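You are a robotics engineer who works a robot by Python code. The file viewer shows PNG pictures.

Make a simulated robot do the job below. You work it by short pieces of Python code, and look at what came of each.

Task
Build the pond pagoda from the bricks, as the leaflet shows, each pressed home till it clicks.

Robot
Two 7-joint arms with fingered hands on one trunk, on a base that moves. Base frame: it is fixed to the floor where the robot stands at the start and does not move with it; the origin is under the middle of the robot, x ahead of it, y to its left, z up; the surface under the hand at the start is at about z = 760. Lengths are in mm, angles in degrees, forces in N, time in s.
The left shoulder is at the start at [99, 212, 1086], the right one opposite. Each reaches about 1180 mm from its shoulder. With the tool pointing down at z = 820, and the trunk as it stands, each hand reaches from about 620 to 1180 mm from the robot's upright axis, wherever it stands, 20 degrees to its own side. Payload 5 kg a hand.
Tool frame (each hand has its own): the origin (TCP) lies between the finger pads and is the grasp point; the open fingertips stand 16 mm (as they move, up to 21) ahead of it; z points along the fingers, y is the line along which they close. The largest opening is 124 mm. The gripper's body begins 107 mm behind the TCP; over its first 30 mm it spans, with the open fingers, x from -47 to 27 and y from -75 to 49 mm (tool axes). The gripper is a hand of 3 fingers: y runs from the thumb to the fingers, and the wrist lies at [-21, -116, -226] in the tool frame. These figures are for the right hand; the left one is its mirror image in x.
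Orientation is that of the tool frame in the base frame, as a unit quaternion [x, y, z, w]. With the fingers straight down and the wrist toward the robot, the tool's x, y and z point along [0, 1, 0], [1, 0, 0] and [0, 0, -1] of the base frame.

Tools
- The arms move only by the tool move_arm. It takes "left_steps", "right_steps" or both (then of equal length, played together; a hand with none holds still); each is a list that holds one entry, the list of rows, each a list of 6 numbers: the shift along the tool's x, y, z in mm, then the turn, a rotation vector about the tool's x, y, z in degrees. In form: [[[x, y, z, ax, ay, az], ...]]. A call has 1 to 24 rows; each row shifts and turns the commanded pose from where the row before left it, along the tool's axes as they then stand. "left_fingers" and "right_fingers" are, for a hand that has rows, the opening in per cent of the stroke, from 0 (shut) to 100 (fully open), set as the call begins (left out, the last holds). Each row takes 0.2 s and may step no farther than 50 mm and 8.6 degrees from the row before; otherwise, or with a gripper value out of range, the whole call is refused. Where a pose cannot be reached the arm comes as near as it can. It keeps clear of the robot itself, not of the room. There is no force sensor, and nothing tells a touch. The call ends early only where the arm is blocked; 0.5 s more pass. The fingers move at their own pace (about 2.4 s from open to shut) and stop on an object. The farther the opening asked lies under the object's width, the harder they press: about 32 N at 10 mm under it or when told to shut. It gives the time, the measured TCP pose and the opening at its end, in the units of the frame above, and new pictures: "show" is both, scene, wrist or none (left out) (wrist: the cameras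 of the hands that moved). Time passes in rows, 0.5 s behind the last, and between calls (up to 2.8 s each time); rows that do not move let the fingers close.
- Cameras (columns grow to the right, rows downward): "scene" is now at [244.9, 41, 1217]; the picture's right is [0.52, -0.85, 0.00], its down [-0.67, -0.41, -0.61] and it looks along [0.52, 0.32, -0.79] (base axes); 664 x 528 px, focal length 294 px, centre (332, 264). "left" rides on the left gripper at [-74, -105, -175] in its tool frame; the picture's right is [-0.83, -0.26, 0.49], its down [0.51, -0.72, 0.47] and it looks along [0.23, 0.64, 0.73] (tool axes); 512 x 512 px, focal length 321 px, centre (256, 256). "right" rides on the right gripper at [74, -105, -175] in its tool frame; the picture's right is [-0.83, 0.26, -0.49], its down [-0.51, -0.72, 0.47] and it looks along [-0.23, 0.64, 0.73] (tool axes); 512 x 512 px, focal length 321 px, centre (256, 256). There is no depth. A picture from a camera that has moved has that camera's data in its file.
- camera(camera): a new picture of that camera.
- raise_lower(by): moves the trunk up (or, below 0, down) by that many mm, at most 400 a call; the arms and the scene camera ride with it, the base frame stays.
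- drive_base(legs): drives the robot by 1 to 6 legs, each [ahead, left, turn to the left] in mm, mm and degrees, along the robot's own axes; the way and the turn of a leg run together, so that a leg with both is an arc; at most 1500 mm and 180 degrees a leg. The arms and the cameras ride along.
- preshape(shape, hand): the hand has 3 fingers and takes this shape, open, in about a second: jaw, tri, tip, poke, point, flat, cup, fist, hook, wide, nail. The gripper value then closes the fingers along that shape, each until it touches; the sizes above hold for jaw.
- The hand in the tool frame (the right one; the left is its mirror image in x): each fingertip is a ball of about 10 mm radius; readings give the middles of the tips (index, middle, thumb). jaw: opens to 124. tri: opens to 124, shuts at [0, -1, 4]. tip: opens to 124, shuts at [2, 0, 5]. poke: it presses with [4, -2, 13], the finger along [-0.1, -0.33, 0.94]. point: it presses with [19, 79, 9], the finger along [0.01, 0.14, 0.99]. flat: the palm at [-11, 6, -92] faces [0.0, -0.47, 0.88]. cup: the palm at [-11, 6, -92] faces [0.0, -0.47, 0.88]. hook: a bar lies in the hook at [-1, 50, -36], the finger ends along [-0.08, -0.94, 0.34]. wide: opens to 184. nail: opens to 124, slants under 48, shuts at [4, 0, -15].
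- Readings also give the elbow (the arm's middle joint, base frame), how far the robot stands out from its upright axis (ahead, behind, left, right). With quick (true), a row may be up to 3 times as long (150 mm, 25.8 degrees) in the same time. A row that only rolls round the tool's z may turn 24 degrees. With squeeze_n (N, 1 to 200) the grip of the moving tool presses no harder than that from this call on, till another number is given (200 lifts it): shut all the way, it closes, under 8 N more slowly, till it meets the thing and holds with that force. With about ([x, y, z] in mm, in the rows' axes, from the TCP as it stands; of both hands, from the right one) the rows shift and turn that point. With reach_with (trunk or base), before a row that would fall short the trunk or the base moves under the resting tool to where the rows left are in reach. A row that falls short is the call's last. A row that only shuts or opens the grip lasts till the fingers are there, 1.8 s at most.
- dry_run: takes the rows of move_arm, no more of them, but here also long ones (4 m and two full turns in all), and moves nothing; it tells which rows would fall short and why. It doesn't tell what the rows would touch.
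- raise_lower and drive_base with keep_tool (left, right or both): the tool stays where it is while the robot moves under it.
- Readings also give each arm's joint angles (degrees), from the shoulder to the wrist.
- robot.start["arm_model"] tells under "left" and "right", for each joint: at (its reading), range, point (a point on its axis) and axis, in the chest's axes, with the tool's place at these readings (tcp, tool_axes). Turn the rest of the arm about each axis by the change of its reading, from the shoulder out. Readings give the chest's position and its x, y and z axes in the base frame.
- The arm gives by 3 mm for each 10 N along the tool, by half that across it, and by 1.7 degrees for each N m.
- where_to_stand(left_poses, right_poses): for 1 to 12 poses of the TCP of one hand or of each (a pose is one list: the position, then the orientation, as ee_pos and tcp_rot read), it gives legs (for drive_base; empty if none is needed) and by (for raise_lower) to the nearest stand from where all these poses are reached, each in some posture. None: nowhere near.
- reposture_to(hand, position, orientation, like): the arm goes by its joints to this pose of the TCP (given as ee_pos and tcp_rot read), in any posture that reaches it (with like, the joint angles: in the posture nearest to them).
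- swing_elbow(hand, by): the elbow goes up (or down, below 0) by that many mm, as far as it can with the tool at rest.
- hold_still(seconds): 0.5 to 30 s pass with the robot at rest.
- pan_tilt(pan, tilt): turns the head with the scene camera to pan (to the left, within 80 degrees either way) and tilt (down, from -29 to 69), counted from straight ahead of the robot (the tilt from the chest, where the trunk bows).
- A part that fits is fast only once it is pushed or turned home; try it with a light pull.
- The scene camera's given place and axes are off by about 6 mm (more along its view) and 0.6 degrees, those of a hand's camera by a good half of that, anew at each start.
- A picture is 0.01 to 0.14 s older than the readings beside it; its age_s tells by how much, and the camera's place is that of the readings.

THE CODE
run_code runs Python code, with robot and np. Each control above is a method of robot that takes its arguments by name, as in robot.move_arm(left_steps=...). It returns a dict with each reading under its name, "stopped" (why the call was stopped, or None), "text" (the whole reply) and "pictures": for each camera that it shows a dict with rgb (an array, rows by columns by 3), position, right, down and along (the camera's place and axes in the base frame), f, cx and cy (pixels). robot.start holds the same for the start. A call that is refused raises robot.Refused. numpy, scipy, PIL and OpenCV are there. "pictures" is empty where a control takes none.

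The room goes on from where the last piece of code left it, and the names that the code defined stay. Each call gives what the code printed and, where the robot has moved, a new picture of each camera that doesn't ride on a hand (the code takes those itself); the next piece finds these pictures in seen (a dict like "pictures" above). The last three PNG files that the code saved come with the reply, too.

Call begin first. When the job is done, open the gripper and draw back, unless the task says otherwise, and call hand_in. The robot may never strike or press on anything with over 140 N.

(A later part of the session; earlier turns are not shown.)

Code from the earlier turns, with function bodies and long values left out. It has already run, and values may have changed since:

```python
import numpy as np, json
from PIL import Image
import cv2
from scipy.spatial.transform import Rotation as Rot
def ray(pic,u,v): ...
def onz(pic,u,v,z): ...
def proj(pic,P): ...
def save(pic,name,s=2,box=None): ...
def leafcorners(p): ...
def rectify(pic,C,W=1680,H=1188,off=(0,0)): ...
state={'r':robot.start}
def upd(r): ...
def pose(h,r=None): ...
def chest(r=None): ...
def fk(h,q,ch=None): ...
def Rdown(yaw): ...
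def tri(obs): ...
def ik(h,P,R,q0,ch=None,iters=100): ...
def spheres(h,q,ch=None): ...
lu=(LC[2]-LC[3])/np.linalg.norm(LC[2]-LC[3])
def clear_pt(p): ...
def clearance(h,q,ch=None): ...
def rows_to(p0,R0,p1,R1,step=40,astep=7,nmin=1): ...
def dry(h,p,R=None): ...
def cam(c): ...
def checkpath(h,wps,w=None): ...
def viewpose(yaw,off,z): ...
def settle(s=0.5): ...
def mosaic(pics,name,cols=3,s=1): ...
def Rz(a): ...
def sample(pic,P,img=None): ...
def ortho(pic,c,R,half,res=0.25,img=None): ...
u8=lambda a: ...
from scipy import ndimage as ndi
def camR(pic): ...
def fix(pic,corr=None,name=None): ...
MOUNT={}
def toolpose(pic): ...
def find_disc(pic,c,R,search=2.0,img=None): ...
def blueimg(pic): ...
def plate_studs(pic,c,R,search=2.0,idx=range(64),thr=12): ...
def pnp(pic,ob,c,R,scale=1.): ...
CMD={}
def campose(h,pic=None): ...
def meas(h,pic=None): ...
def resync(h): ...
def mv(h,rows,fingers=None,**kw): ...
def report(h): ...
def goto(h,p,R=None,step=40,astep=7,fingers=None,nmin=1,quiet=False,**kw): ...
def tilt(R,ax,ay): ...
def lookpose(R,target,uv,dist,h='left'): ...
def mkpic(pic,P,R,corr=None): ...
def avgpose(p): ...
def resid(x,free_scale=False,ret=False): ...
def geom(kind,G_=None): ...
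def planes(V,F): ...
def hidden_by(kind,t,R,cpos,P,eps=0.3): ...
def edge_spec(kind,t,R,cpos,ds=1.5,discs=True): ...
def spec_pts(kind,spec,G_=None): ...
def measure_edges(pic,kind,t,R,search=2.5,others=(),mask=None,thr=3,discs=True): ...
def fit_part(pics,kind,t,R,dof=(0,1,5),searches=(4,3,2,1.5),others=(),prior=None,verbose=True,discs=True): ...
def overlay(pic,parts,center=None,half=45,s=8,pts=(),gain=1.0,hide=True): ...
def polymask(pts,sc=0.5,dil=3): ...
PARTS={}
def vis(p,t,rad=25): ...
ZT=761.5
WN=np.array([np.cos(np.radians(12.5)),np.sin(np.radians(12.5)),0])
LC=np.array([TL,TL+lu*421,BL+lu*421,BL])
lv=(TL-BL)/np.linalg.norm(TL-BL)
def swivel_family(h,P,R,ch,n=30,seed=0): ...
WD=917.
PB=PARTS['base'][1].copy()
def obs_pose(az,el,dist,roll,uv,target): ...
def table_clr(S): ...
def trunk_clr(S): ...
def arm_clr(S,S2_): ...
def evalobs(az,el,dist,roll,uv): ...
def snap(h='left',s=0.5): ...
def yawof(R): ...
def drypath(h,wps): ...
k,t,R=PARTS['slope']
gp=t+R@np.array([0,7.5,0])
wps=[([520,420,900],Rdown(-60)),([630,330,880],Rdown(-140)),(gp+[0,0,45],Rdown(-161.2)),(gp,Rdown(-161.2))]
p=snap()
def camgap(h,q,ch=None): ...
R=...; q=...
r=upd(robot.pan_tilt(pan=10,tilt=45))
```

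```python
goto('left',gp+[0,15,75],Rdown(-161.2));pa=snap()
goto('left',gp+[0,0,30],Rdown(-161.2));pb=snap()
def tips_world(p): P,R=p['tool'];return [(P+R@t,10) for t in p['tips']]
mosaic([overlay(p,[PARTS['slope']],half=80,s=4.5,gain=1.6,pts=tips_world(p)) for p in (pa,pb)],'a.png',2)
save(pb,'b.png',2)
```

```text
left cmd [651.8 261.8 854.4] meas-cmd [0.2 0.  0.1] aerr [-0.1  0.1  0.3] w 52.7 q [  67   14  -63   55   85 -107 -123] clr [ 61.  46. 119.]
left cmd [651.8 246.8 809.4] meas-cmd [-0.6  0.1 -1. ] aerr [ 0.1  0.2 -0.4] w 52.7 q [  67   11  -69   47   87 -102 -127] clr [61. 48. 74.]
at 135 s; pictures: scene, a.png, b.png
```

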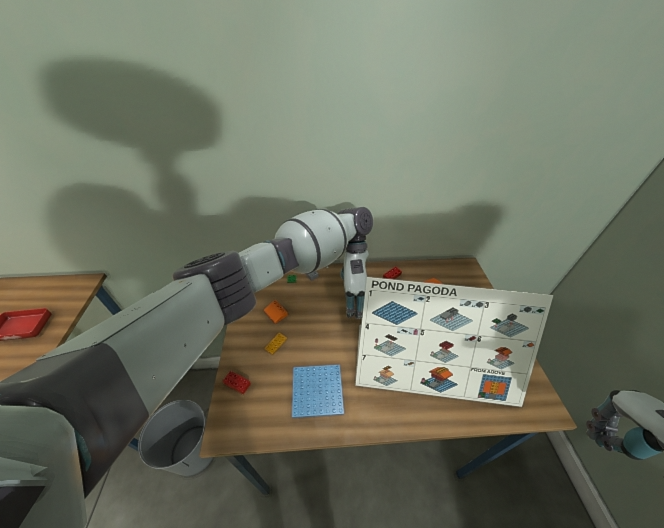

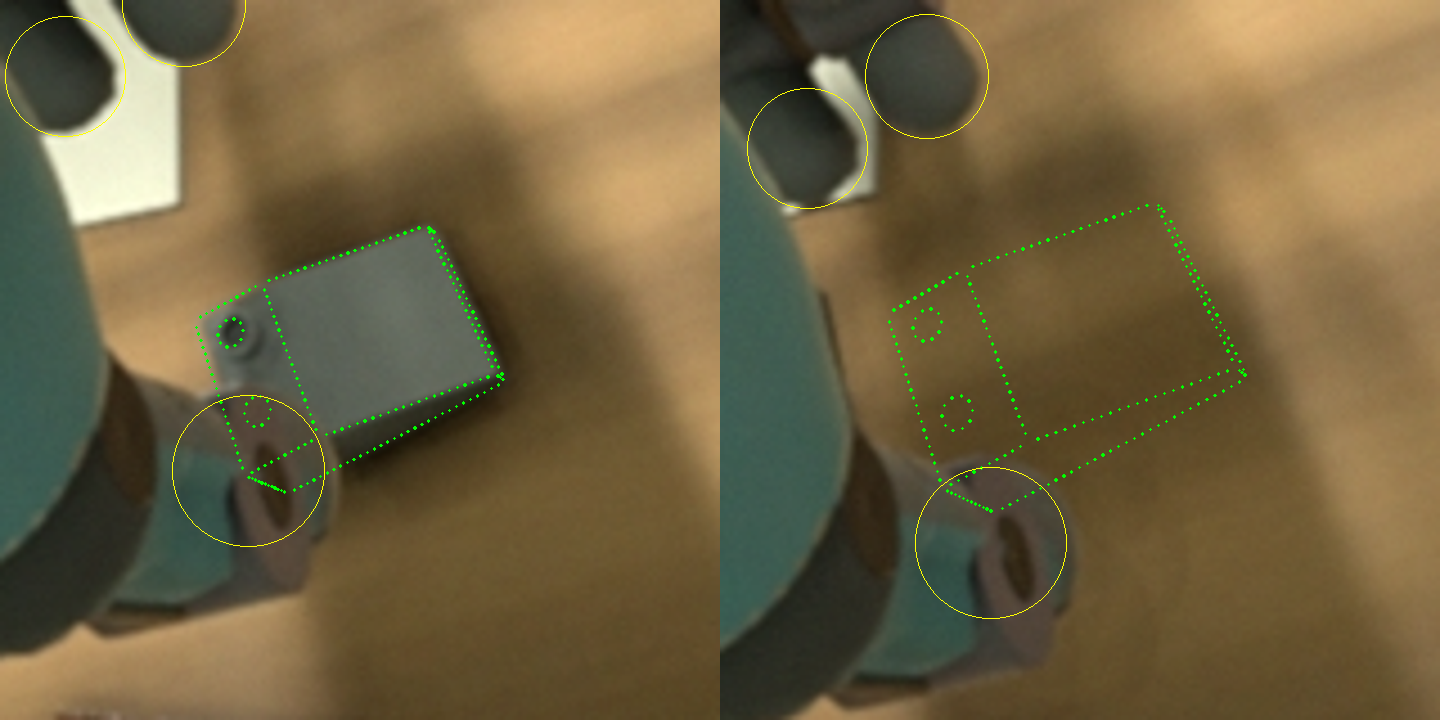

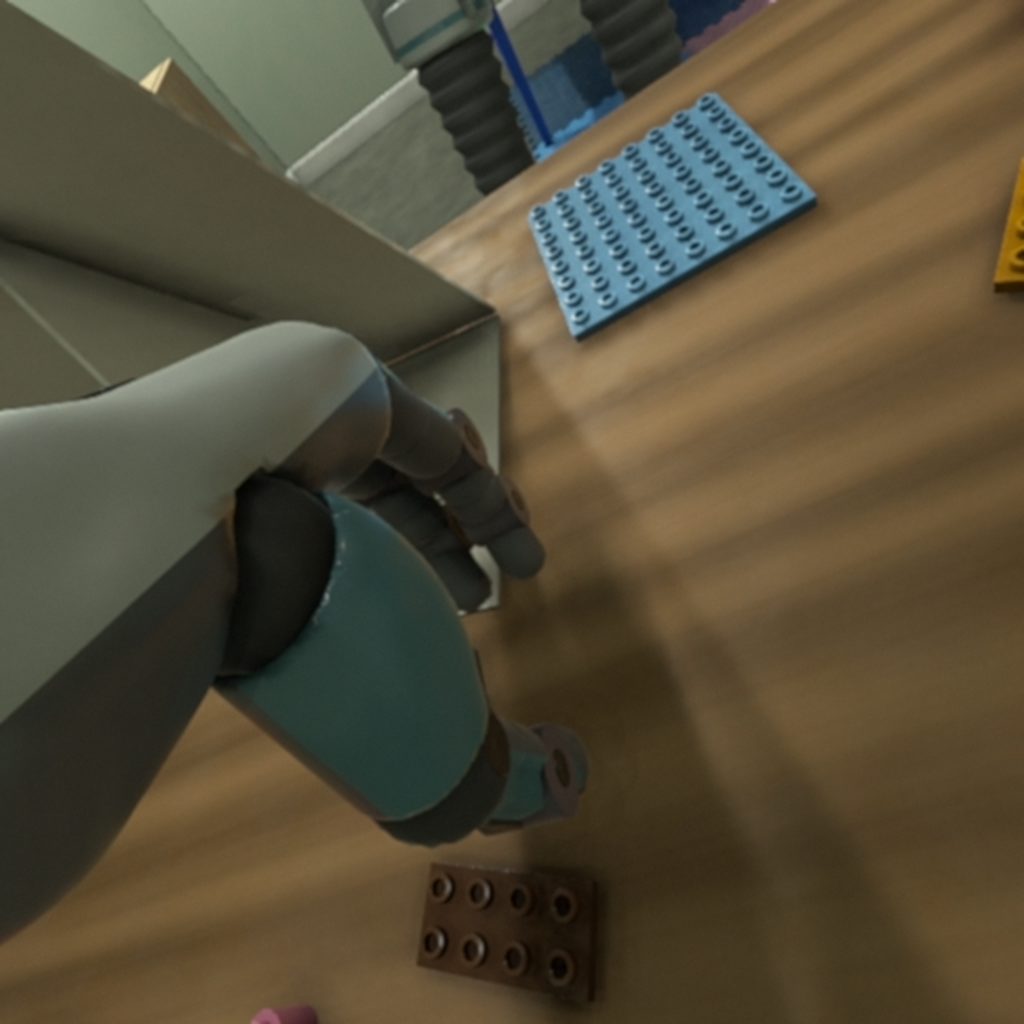

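```python
print(state['r']['text'])
pc=snap()
goto('left',gp+[0,15,75],Rdown(-161.2));pd=snap()
mosaic([pa,pb,pc,pd],'a.png',2,1.5)
```

```text
t: 135.3
left_ee_pos: [651.3, 247.0, 808.7]
left_tcp_rot: [0.811, -0.585, -0.001, 0.0]
left_width: 52.7
left_shape: tri
left_fingertips: [[-12.2, 35.7, 4.6], [11.8, 35.7, 5.0], [1.0, -36.7, 4.3]]
left_joint angles: [67.4, 10.9, -68.9, 47.4, 87.1, -102.3, -127.2]
left_elbow: [396.1, 479.6, 1134.8]
right_ee_pos: [330.5, -259.5, 918.6]
right_tcp_rot: [0.706, 0.708, 0.003, 0.002]
right_width: 0.0
right_shape: jaw
right_fingertips: [[9.8, 4.2, 5.0], [-14.9, 1.2, 2.1], [-2.1, -4.8, 1.9]]
right_joint angles: [25.9, 104.2, -65.8, 133.8, 6.6, -30.5, 90.0]
right_elbow: [-30.2, -473.3, 1458.5]
trunk travel left (down, up): [-555.0, 9.0]
robot x, y, heading: [-31.9, 208.7, -0.2]
stands out: [864.0, 260.0, 364.0, 767.0]
chest position: [-38.6, 207.7, 1374.7]
chest axes: [[0.9883, -0.0017, -0.1525], [0.0017, 1.0, -0.0001], [0.1525, -0.0002, 0.9883]]
head pan, tilt: [10.0, 45.0]
left cmd [651.8 261.8 854.4] meas-cmd [-1.  -1.8 -0.8] aerr [ 0.2  0.  -0.2] w 52.7 q [  68   14  -67   54   88 -105 -123] clr [ 60.  46. 119.]
at 137 s; pictures: scene, a.png
```

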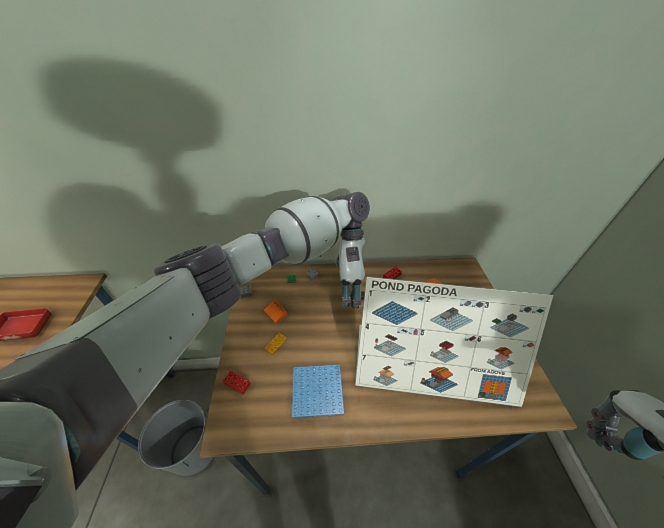

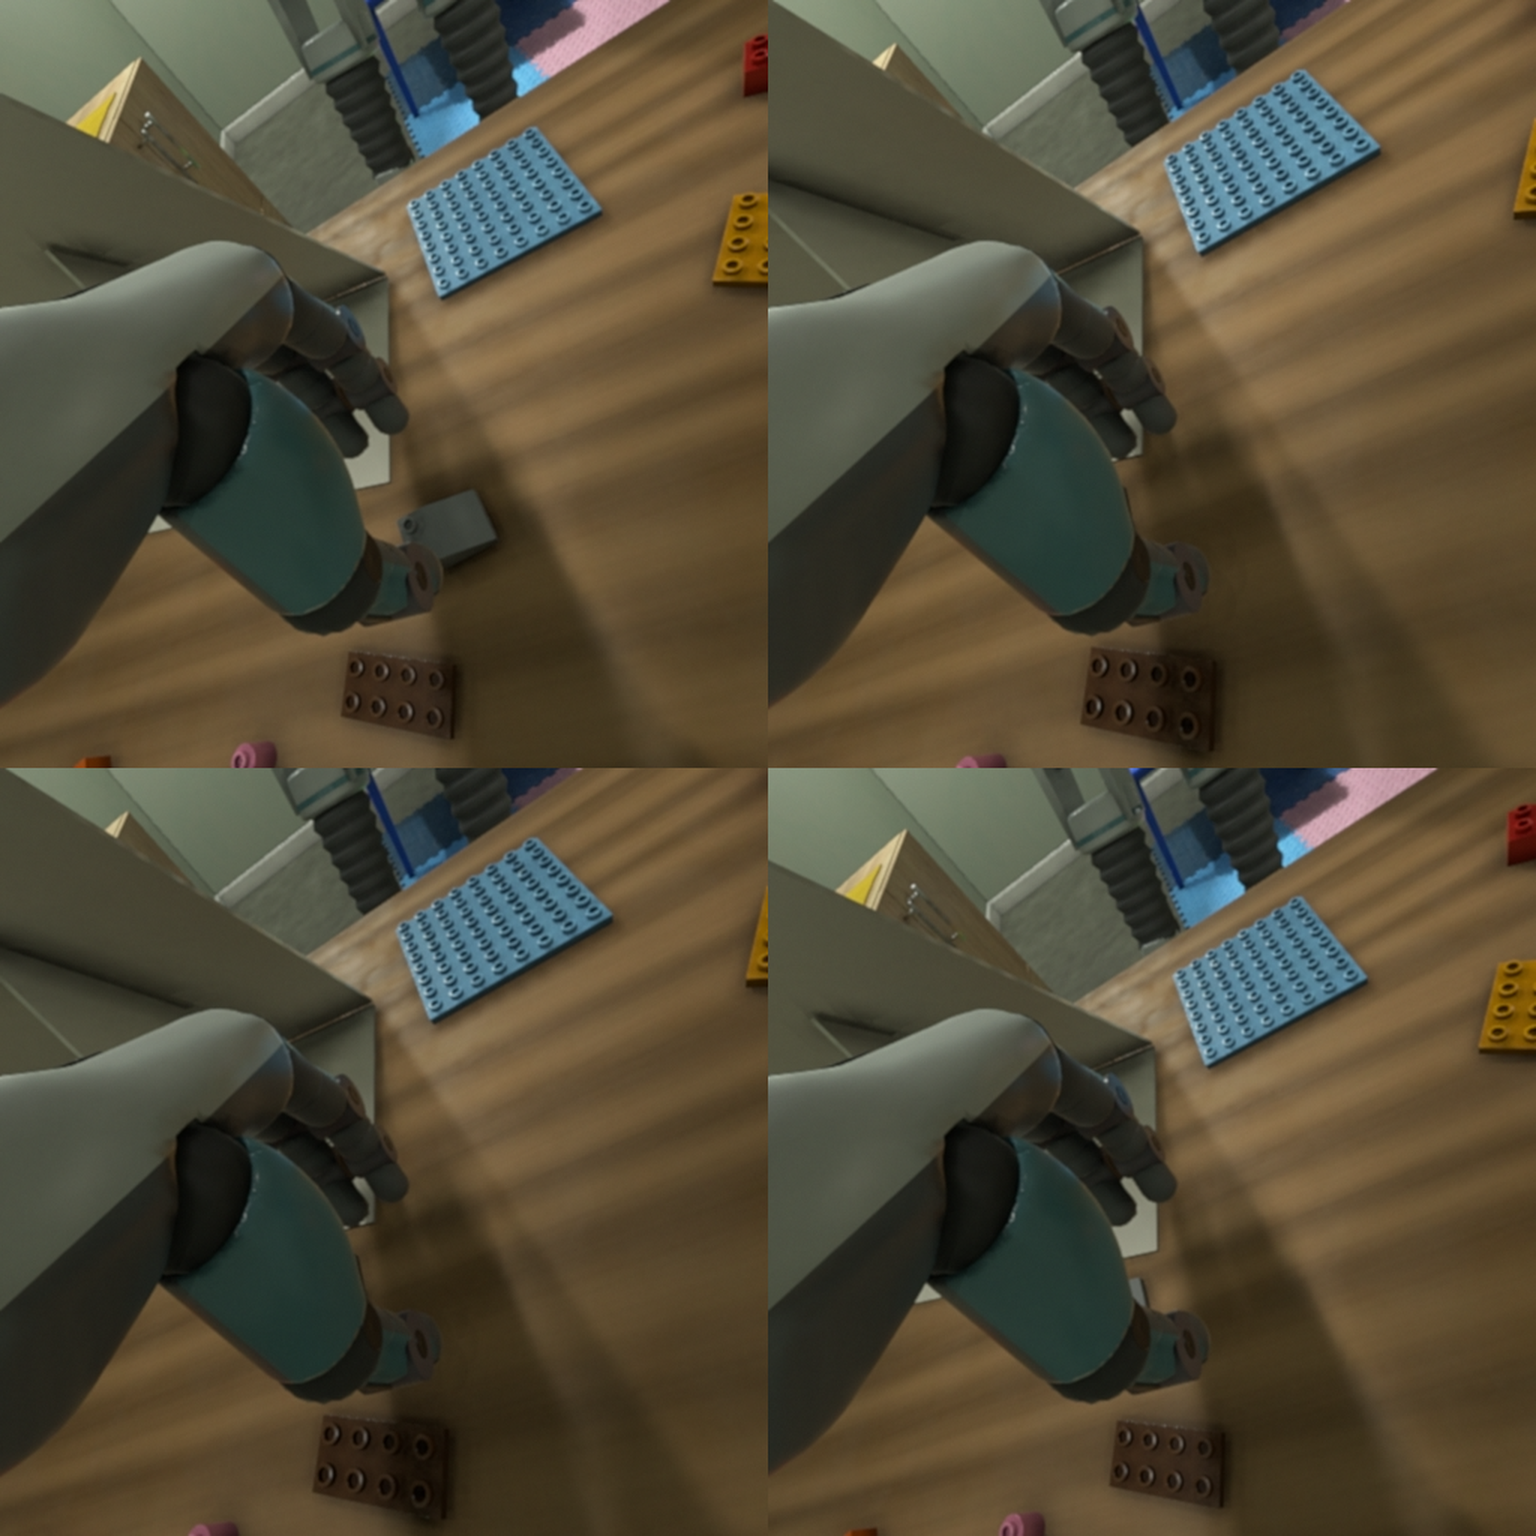

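```python
def checkpath(h,wps,w=None):
    p0,R0=CMD[h];q=np.array(state['r'][h+'_joint angles']);w=state['r'][h+'_width'] if w is None else w
    for p1,R1 in wps:
        p1=np.array(p1,float);rv=Rot.from_matrix(R0.T@R1).as_rotvec();c=np.ones(3)*1e9;allok=True;cg=(0,999)
        for t in np.linspace(0,1,9)[1:]:
            P=p0+(p1-p0)*t;R=R0@Rot.from_rotvec(rv*t).as_matrix()
            q,ok=ik(h,P,R,q);allok&=ok
            c=np.minimum(c,clearance(h,q));g_=camgap(h,q)
            if g_[0]>30 and g_[1]<cg[1]: cg=g_
        print(p1.round(),'ok',allok,'q',q.round(),'clr',c.round(),'elbow',fk(h,q)[2][3].round(),'camgap',cg)
        p0,R0=p1,R1
r=upd(robot.swing_elbow(hand='left',by=90));report('left');print(r['left_elbow'])
checkpath('left',[([700,300,850],Rdown(-120)),([720,270,860],Rdown(-90))])
```

```text
left cmd [651.8 261.8 854.4] meas-cmd [ 0.6 -0.8 -0.1] aerr [ 0.2  0.  -0.4] w 52.7 q [  82   16  -99   54  116  -91 -126] clr [ 62.  44. 119.]
[431.8, 517.5, 1234.7]
[700. 300. 850.] ok True q [  80.   24.  -94.   55.  121.  -73. -100.] clr [ 68.  13. 116.] elbow [ 409.  585. 1226.] camgap (73, 79)
[720. 270. 860.] ok True q [ 81.  29. -96.  66. 118. -51. -69.] clr [123.  16. 117.] elbow [ 397.  620. 1238.] camgap (71, 81)
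at 139 s; pictures: scene
```

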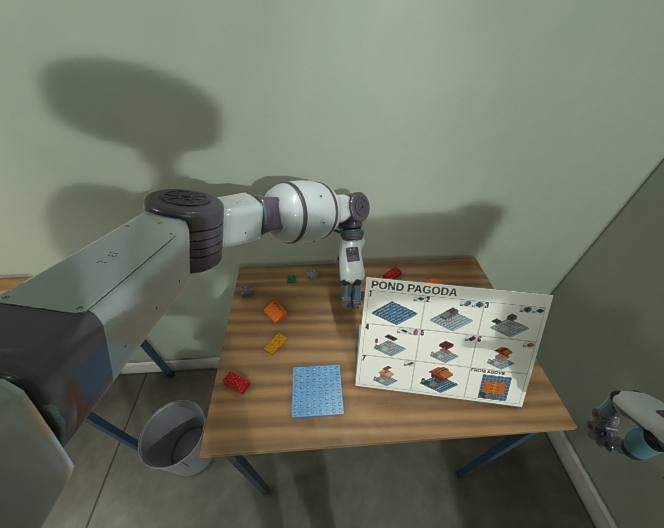

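```python
wps=[([655,290,855],Rdown(-120)),([690,250,855],Rdown(-90))]
checkpath('left',wps)
for w in wps: goto('left',*w,step=25,astep=5)
pe=snap();save(pe,'a.png',2)
Image.fromarray(u8(ortho(pe,[680,170,770],Rz(-90),140,0.25)*1.3)).save('b.png')
```

```text
[655. 290. 855.] ok True q [ 81.  29. -95.  68. 120. -68. -94.] clr [ 62.  43. 120.] elbow [ 394.  623. 1232.] camgap (73, 79)
[690. 250. 855.] ok True q [ 81.  30. -98.  72. 116. -48. -65.] clr [ 83.  60. 121.] elbow [ 393.  630. 1238.] camgap (68, 84)
left cmd [655. 290. 855.] meas-cmd [-0.1 -1.7  0.5] aerr [-0.1  0.3  0.1] w 52.7 q [ 81  29 -96  67 120 -68 -94] clr [ 82.  58. 121.]
left cmd [690. 250. 855.] meas-cmd [ 0.9 -0.7 -0.3] aerr [ 0.1 -0.1  0.1] w 52.7 q [ 82  30 -98  72 116 -48 -64] clr [102.  81. 122.]
at 143 s; pictures: scene, a.png, b.png
```

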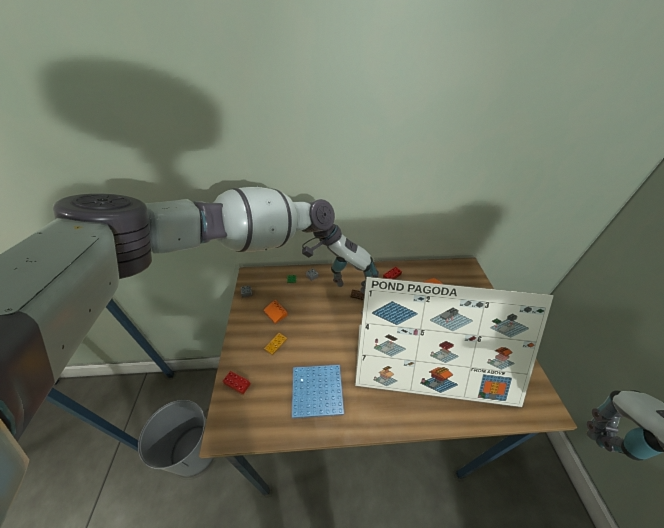

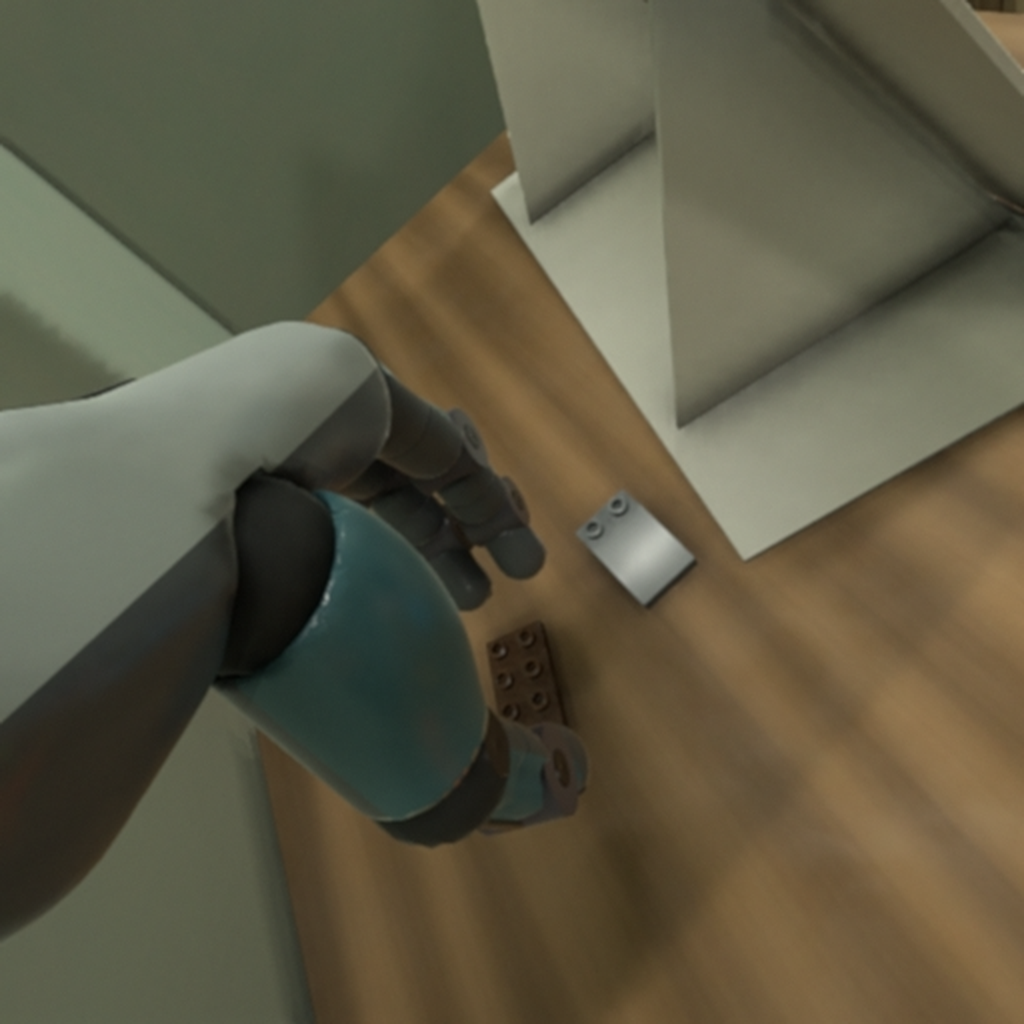

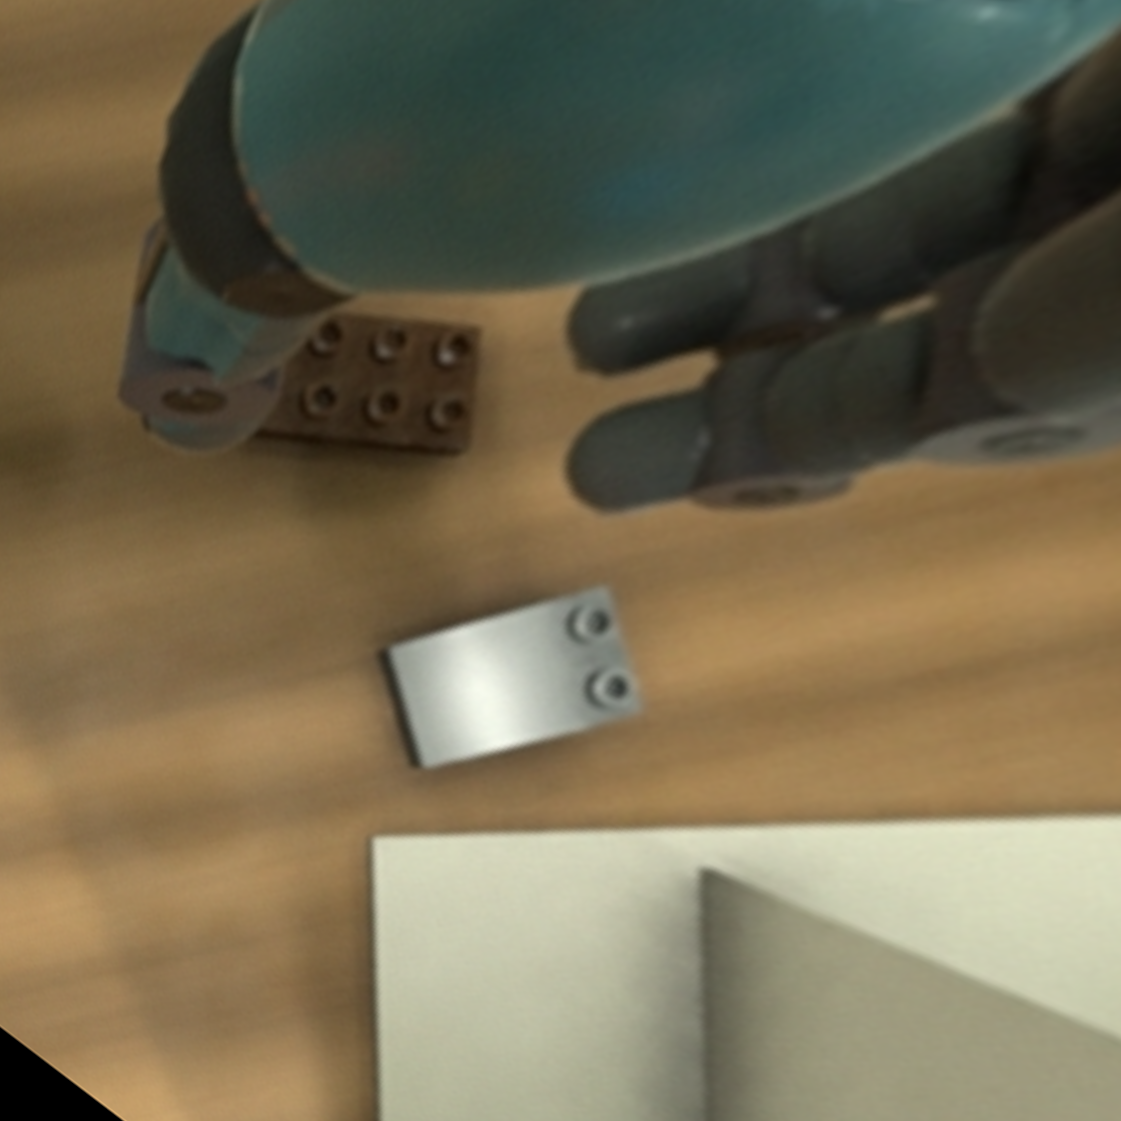

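```python
M52=polymask([(0,405),(130,378),(280,318),(345,325),(390,372),(470,408),(525,490),(548,560),(520,582),(492,575),(490,605),(468,615),(490,712),(565,725),(592,770),(578,818),(490,832),(430,848),(380,825),(215,690),(0,945)])
pe['mask']=M52
PARTS['slope']=('s23',)+fit_part([pe],'s23',[650,183,ZT],Rz(-165))
Image.fromarray(overlay(pe,[PARTS['slope']],half=45,s=8)).save('a.png')
gb=onz(pe,340,212.5,764);o,d=ray(pe,325,0);gt=o+d*(gb[1]-o[1])/d[1];print('rib',gb,gt,'foot',onz(pe,372.5,280,763))
RIB=np.array([gb,gb+(gt-gb)*(1000-gb[2])/(gt[2]-gb[2]),[430,gb[1]-6,764]]);print(RIB)
def seg_d(p,a,b):
    t=np.clip((p-a)@(b-a)/((b-a)@(b-a)),0,1);return np.linalg.norm(p-a-t*(b-a))
def clear_pt(p):
    d=p-LC[3];a=np.clip(d@lu,0,421);b=np.clip(d@lv,0,301)
    dl=np.linalg.norm(d-a*lu-b*lv)
    dl=min(dl,seg_d(p,RIB[0],RIB[1]),seg_d(p,RIB[0]+lu*265,RIB[1]+lu*265))
    return dl,WD-WN@p,p[2]-762
k,t,R=PARTS['slope'];gp=t+R@np.array([0,7.5,0]);gp[2]=ZT+12.7+5.2;Rg=Rdown(yawof(R))
print(Rg.T@(RIB[0]-gp),Rg.T@(RIB[1]-gp))
wps=[([670,240,850],Rdown(-130)),(gp+[10,20,50],Rg),(gp,Rg)]
checkpath('left',wps);drypath('left',wps)
```

```text
s23 t [649.96 184.11 761.5 ] ypr [-164.07    0.      0.  ] n 167 mad 0.1
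rib [600.88 127.86 764.  ] [550.8  127.86 941.46] foot [610.09 213.05 763.  ]
[[ 600.88  127.86  764.  ]
 [ 534.28  127.86 1000.  ]
 [ 430.    121.86  764.  ]]
[33.12 62.64 15.4 ] [  14.85  126.67 -220.6 ]
[670. 240. 850.] ok True q [  81.   21.  -95.   58.  120.  -75. -102.] clr [ 73.  44. 116.] elbow [ 419.  554. 1224.] camgap (74, 79)
[662. 197. 829.] ok True q [  81.    6. -100.   43.  115.  -92. -131.] clr [40. 41. 95.] elbow [ 436.  437. 1216.] camgap (74, 79)
[652. 177. 779.] ok True q [  77.    2. -100.   35.  114.  -91. -134.] clr [10. 51. 45.] elbow [ 425.  398. 1188.] camgap (59, 90)
every row is in reach
left fingertips at the last pose, as now bent (base frame): [[614.0, 178.0, 774.0], [621.0, 155.0, 774.0], [688.0, 186.0, 775.0]]
at 143 s; pictures: scene, a.png
```

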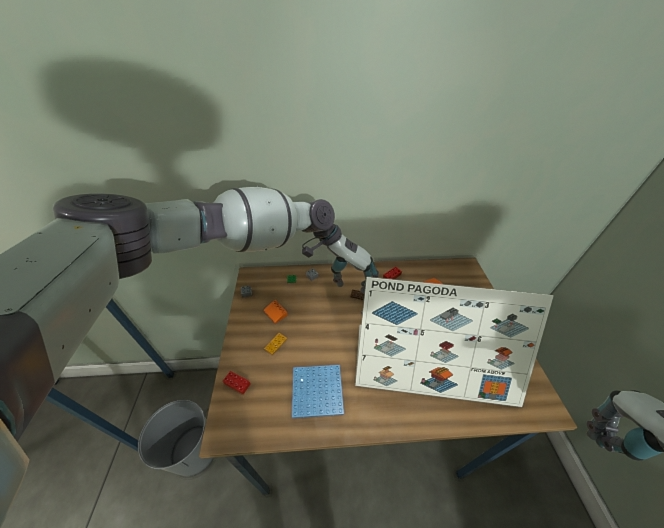

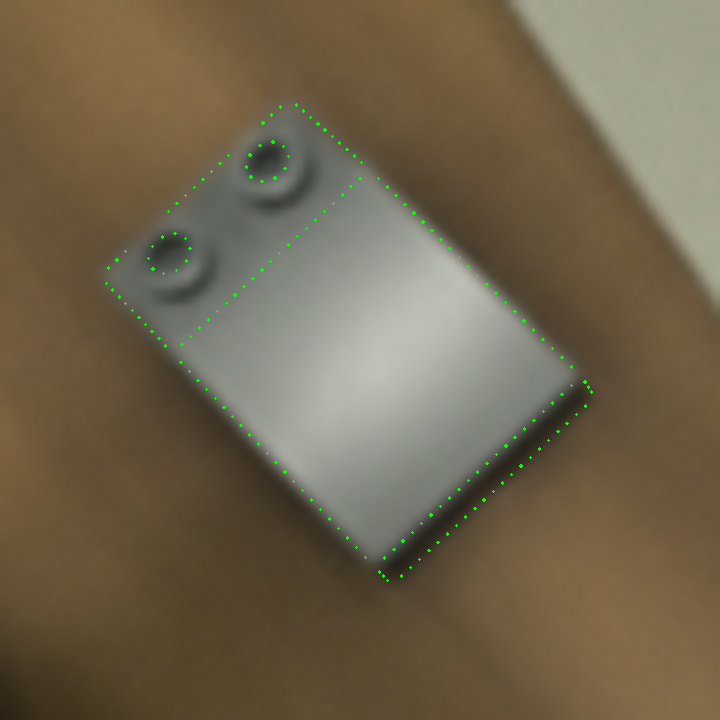

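```python
goto('left',*wps[0],step=20,astep=5,fingers=38)
goto('left',*wps[1],step=15,astep=4)
pa=snap()
goto('left',gp+[0,0,28],Rg,step=8)
pb=snap()
mosaic([overlay(p,[PARTS['slope']],half=80,s=4.5,gain=1.6,pts=tips_world(p)) for p in (pa,pb)],'a.png',2)
save(pb,'b.png',2)
```

```text
left cmd [670. 240. 850.] meas-cmd [ 1.7 -2.2  0.9] aerr [ 0.2 -0.2 -0.2] w 47.9 q [  80   20  -95   58  120  -75 -102] clr [ 73.  45. 116.]
left cmd [662.  196.9 829.4] meas-cmd [-0.2  0.   0.8] aerr [-0.3  0.2 -0.2] w 47.9 q [  81    6 -100   42  116  -92 -131] clr [40. 49. 95.]
left cmd [652.  176.9 807.4] meas-cmd [-1.1 -0.7 -0.6] aerr [-0.1 -0.1 -0.1] w 47.9 q [  79    4 -100   41  114  -91 -130] clr [14. 65. 74.]
at 150 s; pictures: scene, a.png, b.png
```

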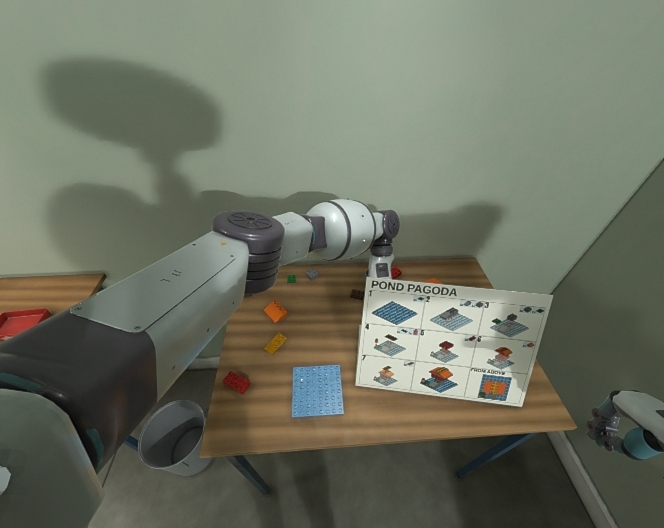

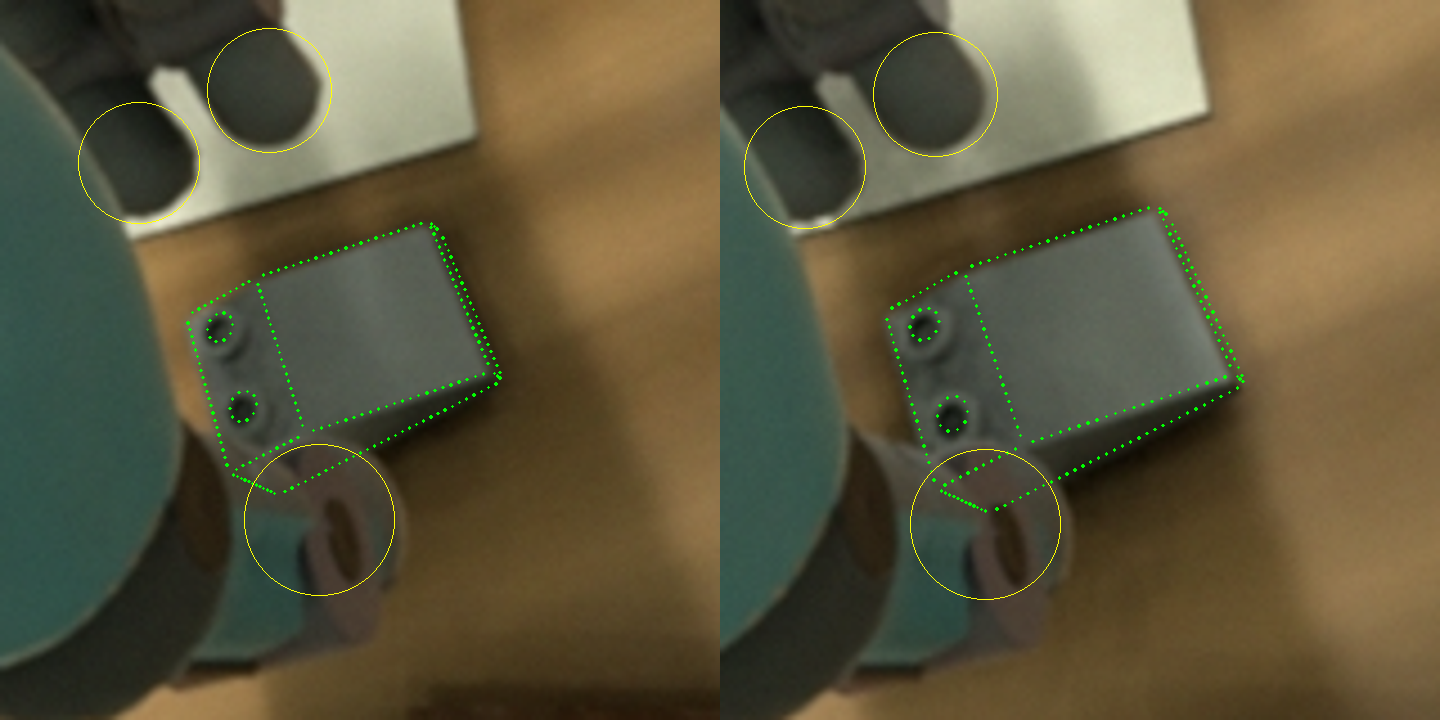

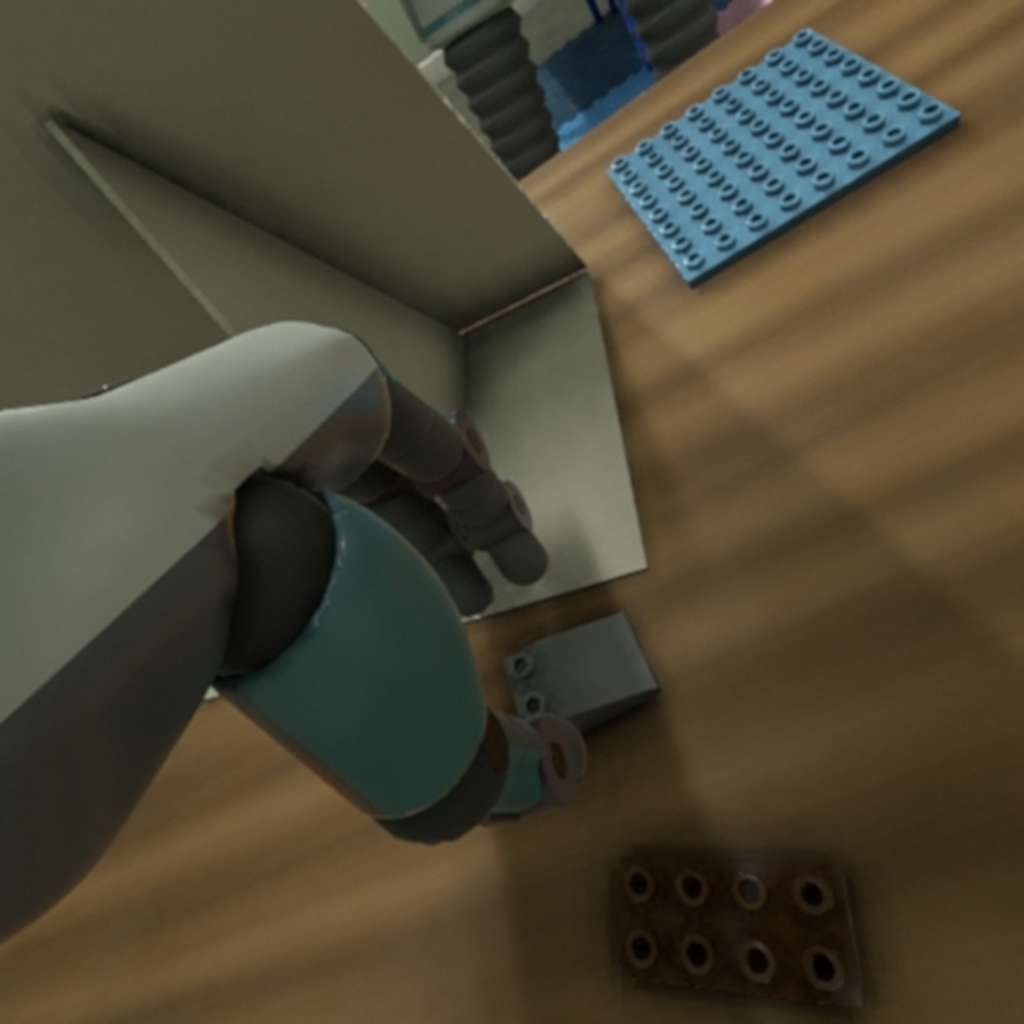

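```python
BODY=[(0,405),(130,378),(280,318),(345,325),(390,372),(470,408),(500,470),(440,540),(465,615),(484,680),(488,720),(480,800),(430,848),(380,825),(215,690),(0,945)]
def handmask(p,dil=2):
    m=polymask(BODY,dil=0).astype(np.uint8);q=mkpic(p,np.zeros(3),np.eye(3));T=p['tips']
    def circ(P,rad):
        uv=proj(q,P)[0];rp=rad*q['f']/((P-q['position'])@q['along']);cv2.circle(m,(int(uv[0]),int(uv[1])),int(round(rp)),1,-1)
    for t in T[:2]:
        for s_ in np.linspace(0,1,8): circ(t+s_*np.array([0,8,-40]),10+3*s_)
    for s_ in np.linspace(0,1,8): circ(T[2]+s_*np.array([4,-6,-50]),11.5+2.5*min(1,3*s_))
    circ(T[2]+[0,-5,-19],13.5)
    return ndi.binary_dilation(m,iterations=dil)
def snap(h='left',s=0.5):
    if s: settle(s)
    p=cam(h);p['cmd']=CMD[h];o=mkpic(p,*avgpose(p));o['tips']=np.array(state['r'][h+'_fingertips'])
    if h=='left': o['mask']=handmask(o)
    return o
def showmask(p):
    im=p['rgb'].copy();e=p['mask']&~ndi.binary_erosion(p['mask']);im[e]=(255,0,0);o=dict(p);o['rgb']=im;return o
pb['mask']=handmask(pb)
t,R=fit_part([pb],'s23',PARTS['slope'][1],PARTS['slope'][2]);PARTS['slope']=('s23',t,R)
gp=t+R@np.array([0,7.5,0]);gp[2]=ZT+12.7+5.2;Rg=Rdown(yawof(R))
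goto('left',gp,Rg,step=7)
pc=snap()
r=mv('left',[[0]*6],fingers=0,squeeze_n=15);pd=snap();print(state['r']['left_width'],pd['tips'])
mosaic([overlay(showmask(p),[PARTS['slope']],half=70,s=5,gain=1.8,pts=tips_world(p)) for p in (pc,pd)],'a.png',2)
```

```text
s23 t [651.02 183.55 761.5 ] ypr [-163.83    0.      0.  ] n 136 mad 0.09
left cmd [653.1 176.3 779.4] meas-cmd [-0.5  0.2  0.8] aerr [-0.1 -0.2 -0.3] w 47.9 q [  77    1  -99   34  113  -91 -134] clr [10. 63. 46.]
26.6 [[-12.3  21.6   4.8]
 [ 12.2  21.    5.2]
 [  0.3 -25.7   3.2]]
at 154 s; pictures: scene, a.png
```

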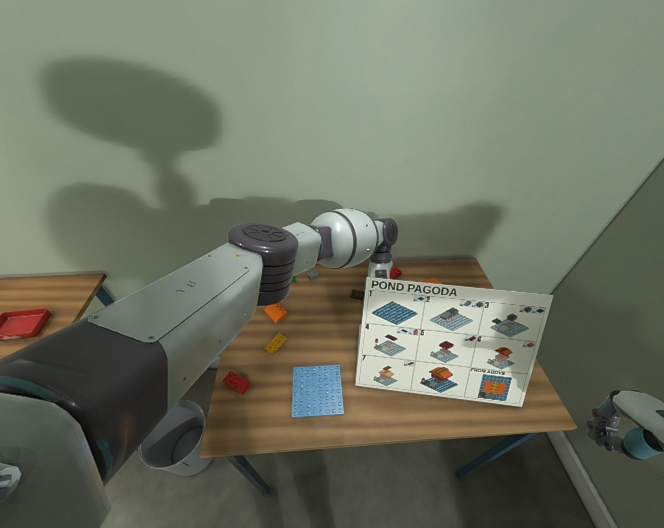

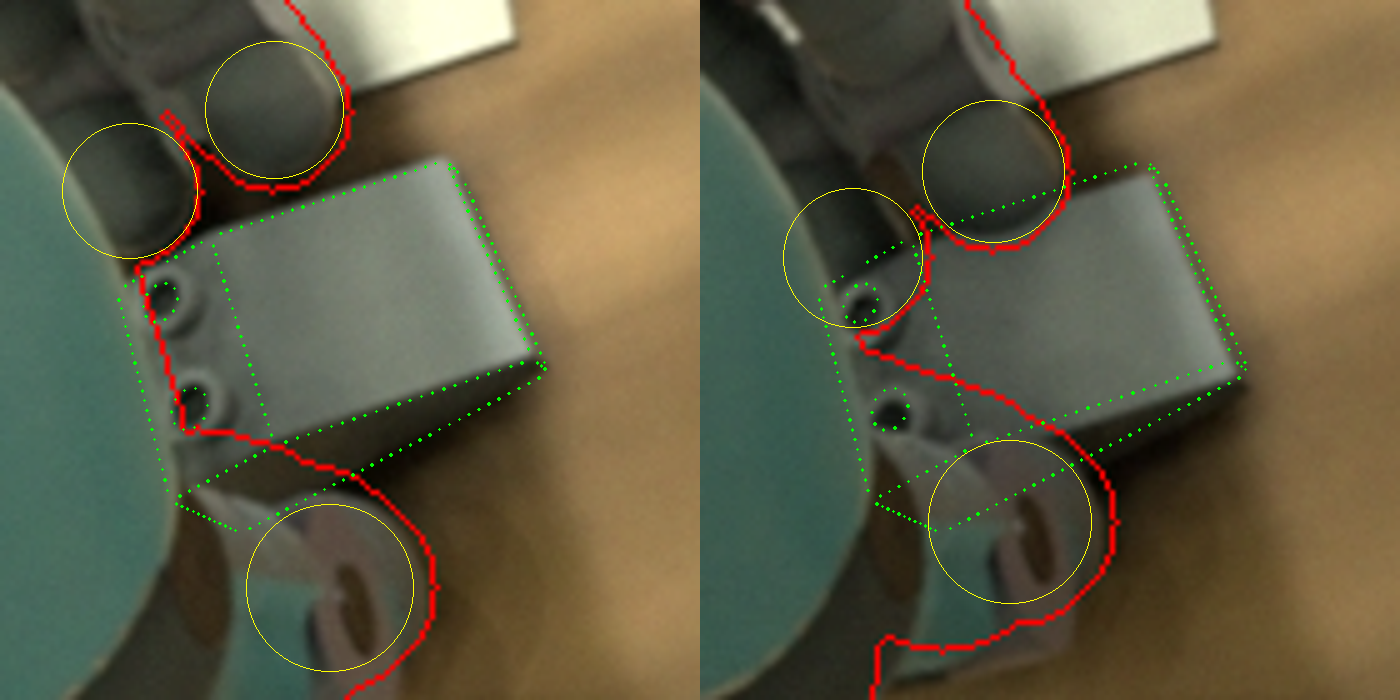

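```python
def handmask(p,dil=2):
    m=polymask(BODY,dil=0).astype(np.uint8);q=mkpic(p,np.zeros(3),np.eye(3));T=p['tips']
    def circ(P,rad):
        uv=proj(q,P)[0];rp=rad*q['f']/((P-q['position'])@q['along']);cv2.circle(m,(int(uv[0]),int(uv[1])),int(round(rp)),1,-1)
    for t in T[:2]:
        for s_ in np.linspace(0,1,8): circ(t+s_*np.array([0,8,-40]),9+4*s_)
    for s_ in np.linspace(0,1,8): circ(T[2]+s_*np.array([4,-17,-50]),11)
    circ(T[2]+[0,-7,-19],12)
    return ndi.binary_dilation(m,iterations=dil)
def intool(p): return mkpic(p,np.zeros(3),np.eye(3))
def rel(P,R,t,Rp): return R.T@(t-P),R.T@Rp
pd['mask']=handmask(pd)
t,R=fit_part([pd],'s23',PARTS['slope'][1],PARTS['slope'][2]);HT,HR=rel(*pd['tool'],t,R);print('in hand',HT)
goto('left',gp+[0,0,30],step=8)
p1=snap();print(state['r']['left_width'],p1['tips'])
goto('left',gp+[5,25,60],step=15)
wps=[([650,270,850],Rdown(-125)),([540,360,860],Rdown(-77.5))];checkpath('left',wps)
for w in wps: goto('left',*w,step=25,astep=5)
p2=snap();print(state['r']['left_width'],p2['tips'])
mosaic([overlay(showmask(intool(p)),[('s23',HT,HR)],half=60,s=6,gain=1.6) for p in (p1,p2)],'a.png',2)
```

```text
s23 t [652.85 183.87 761.5 ] ypr [-164.77    0.      0.  ] n 92 mad 0.11
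in hand [-7.37 -2.17 17.98]
left cmd [653.1 176.3 809.4] meas-cmd [-0.7  1.4  0.1] aerr [ 0.  -0.2 -0.3] w 26.5 q [  79    4 -100   41  115  -91 -130] clr [16. 63. 76.]
26.5 [[-12.3  21.6   4.8]
 [ 12.5  20.9   3.4]
 [  0.3 -25.7   3.2]]
left cmd [658.1 201.3 839.4] meas-cmd [-0.1 -1.   0. ] aerr [-0.1 -0.2 -0.3] w 26.5 q [  81    8  -99   46  115  -92 -129] clr [ 42.  53. 105.]
[650. 270. 850.] ok True q [ 80.  27. -95.  66. 119. -71. -96.] clr [ 47.  50. 107.] elbow [ 401.  603. 1225.] camgap (74, 79)
[540. 360. 860.] ok True q [  82.   54. -104.  104.   97.  -34.  -39.] clr [ 57.  80. 117.] elbow [ 279.  784. 1276.] camgap (68, 84)
left cmd [650. 270. 850.] meas-cmd [0.8 0.4 0.1] aerr [ 0.1  0.1 -0.3] w 26.5 q [ 81  27 -96  66 120 -70 -97] clr [ 71.  62. 117.]
left cmd [540. 360. 860.] meas-cmd [ 1.3 -1.1  0.2] aerr [-0.   0.1 -0.4] w 26.1 q [  83   53 -106  103   99  -33  -40] clr [ 76. 227. 126.]
26.1 [[-12.3  21.6   4.8]
 [ 12.   20.4   5. ]
 [  0.3 -25.7   3.2]]
at 162 s; pictures: scene, a.png
```

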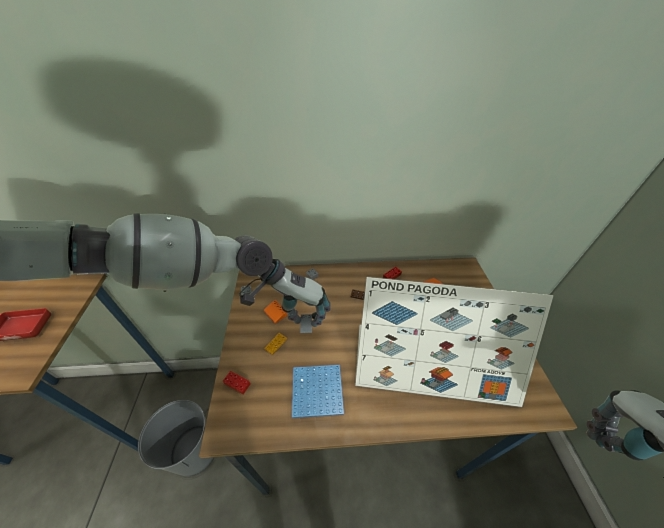

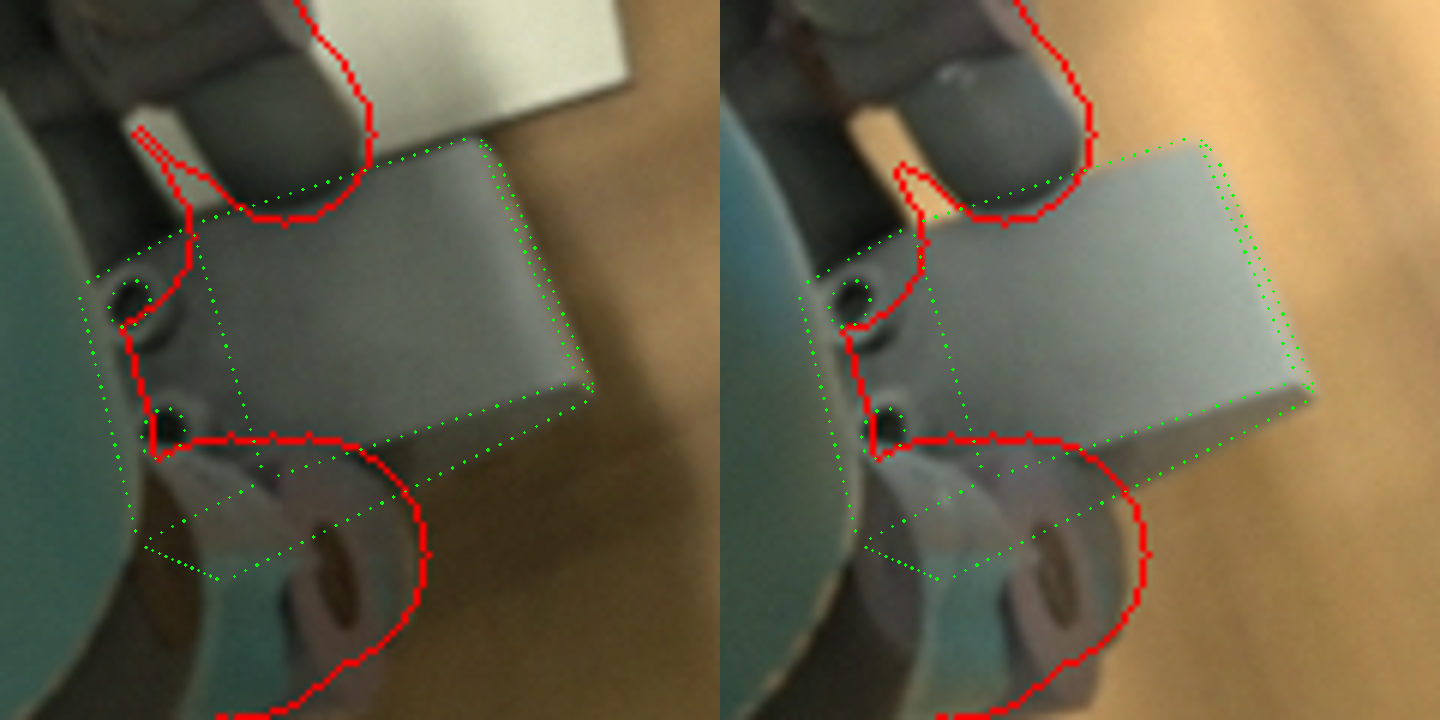

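```python
def handmask(p,dil=2):
    m=polymask(BODY,dil=0).astype(np.uint8);q=mkpic(p,np.zeros(3),np.eye(3));T=p['tips']
    def circ(P,rad):
        uv=proj(q,P)[0];rp=rad*q['f']/((P-q['position'])@q['along']);cv2.circle(m,(int(uv[0]),int(uv[1])),int(round(rp)),1,-1)
    for t in T[:2]:
        for s_ in np.linspace(0,1,8): circ(t+np.array([0,3,0])+s_*np.array([0,6,-40]),8.5+4*s_)
    for s_ in np.linspace(0,1,8): circ(T[2]+s_*np.array([4,-17,-50]),11)
    circ(T[2]+[0,-7,-19],12)
    return ndi.binary_dilation(m,iterations=dil)
resync('right')
for x in [(236,17,310,-22,(105,330)),(238,17,305,-20,(100,330)),(234,16,326,-26,(111,340))]: print(evalobs(*x))
OP,OR=obs_pose(236,17,310,-22,(105,330),PB+[0,0,35]);print(OP,OR,OP+OR@MOUNT['right'][0])
Rm_=Rot.from_rotvec(0.5*Rot.from_matrix(OR@CMD['right'][1].T).as_rotvec()).as_matrix()@CMD['right'][1]
wps=[([360,-100,880],Rm_),(OP+[-10,-100,0],OR),(OP,OR)]
checkpath('right',wps);drypath('right',wps)
```

```text
(22, 236, 17, 310, -22, array([105, 330]), array([ 71.,  29., 108.,  22.]), array([  35.,   57.,  -83.,  115., -112.,  -32.,  157.]), array([409., 174., 863.]))
(19, 238, 17, 305, -20, array([100, 330]), array([ 68.,  19., 119.,  21.]), array([  35.,   57.,  -82.,  113., -114.,  -31.,  162.]), array([418., 175., 860.]))
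(31, 234, 16, 326, -26, array([111, 340]), array([83., 51., 93., 31.]), array([  36.,   59.,  -86.,  116., -114.,  -35.,  154.]), array([390., 169., 875.]))
[408.77 174.19 863.4 ] [[-0.78  0.43  0.45]
 [ 0.61  0.4   0.68]
 [ 0.11  0.81 -0.58]] [226.47  58.05 887.21]
[ 360. -100.  880.] ok True q [ 38.  89. -88. 128. -71. -27. 141.] clr [106. 535. 134.] elbow [   4. -481. 1334.] camgap (0, 999)
[399.  74. 863.] ok True q [  40.   67.  -91.  113. -121.  -40.  171.] clr [ 82. 490.  74.] elbow [  95. -430. 1185.] camgap (0, 999)
[409. 174. 863.] ok True q [  37.   58.  -86.  115. -110.  -33.  156.] clr [ 70. 458.  73.] elbow [ 120. -388. 1122.] camgap (0, 999)
every row is in reach
right fingertips at the last pose, as now bent (base frame): [[405.0, 186.0, 865.0], [423.0, 168.0, 861.0], [409.0, 174.0, 858.0]]
at 162 s; pictures: scene
```

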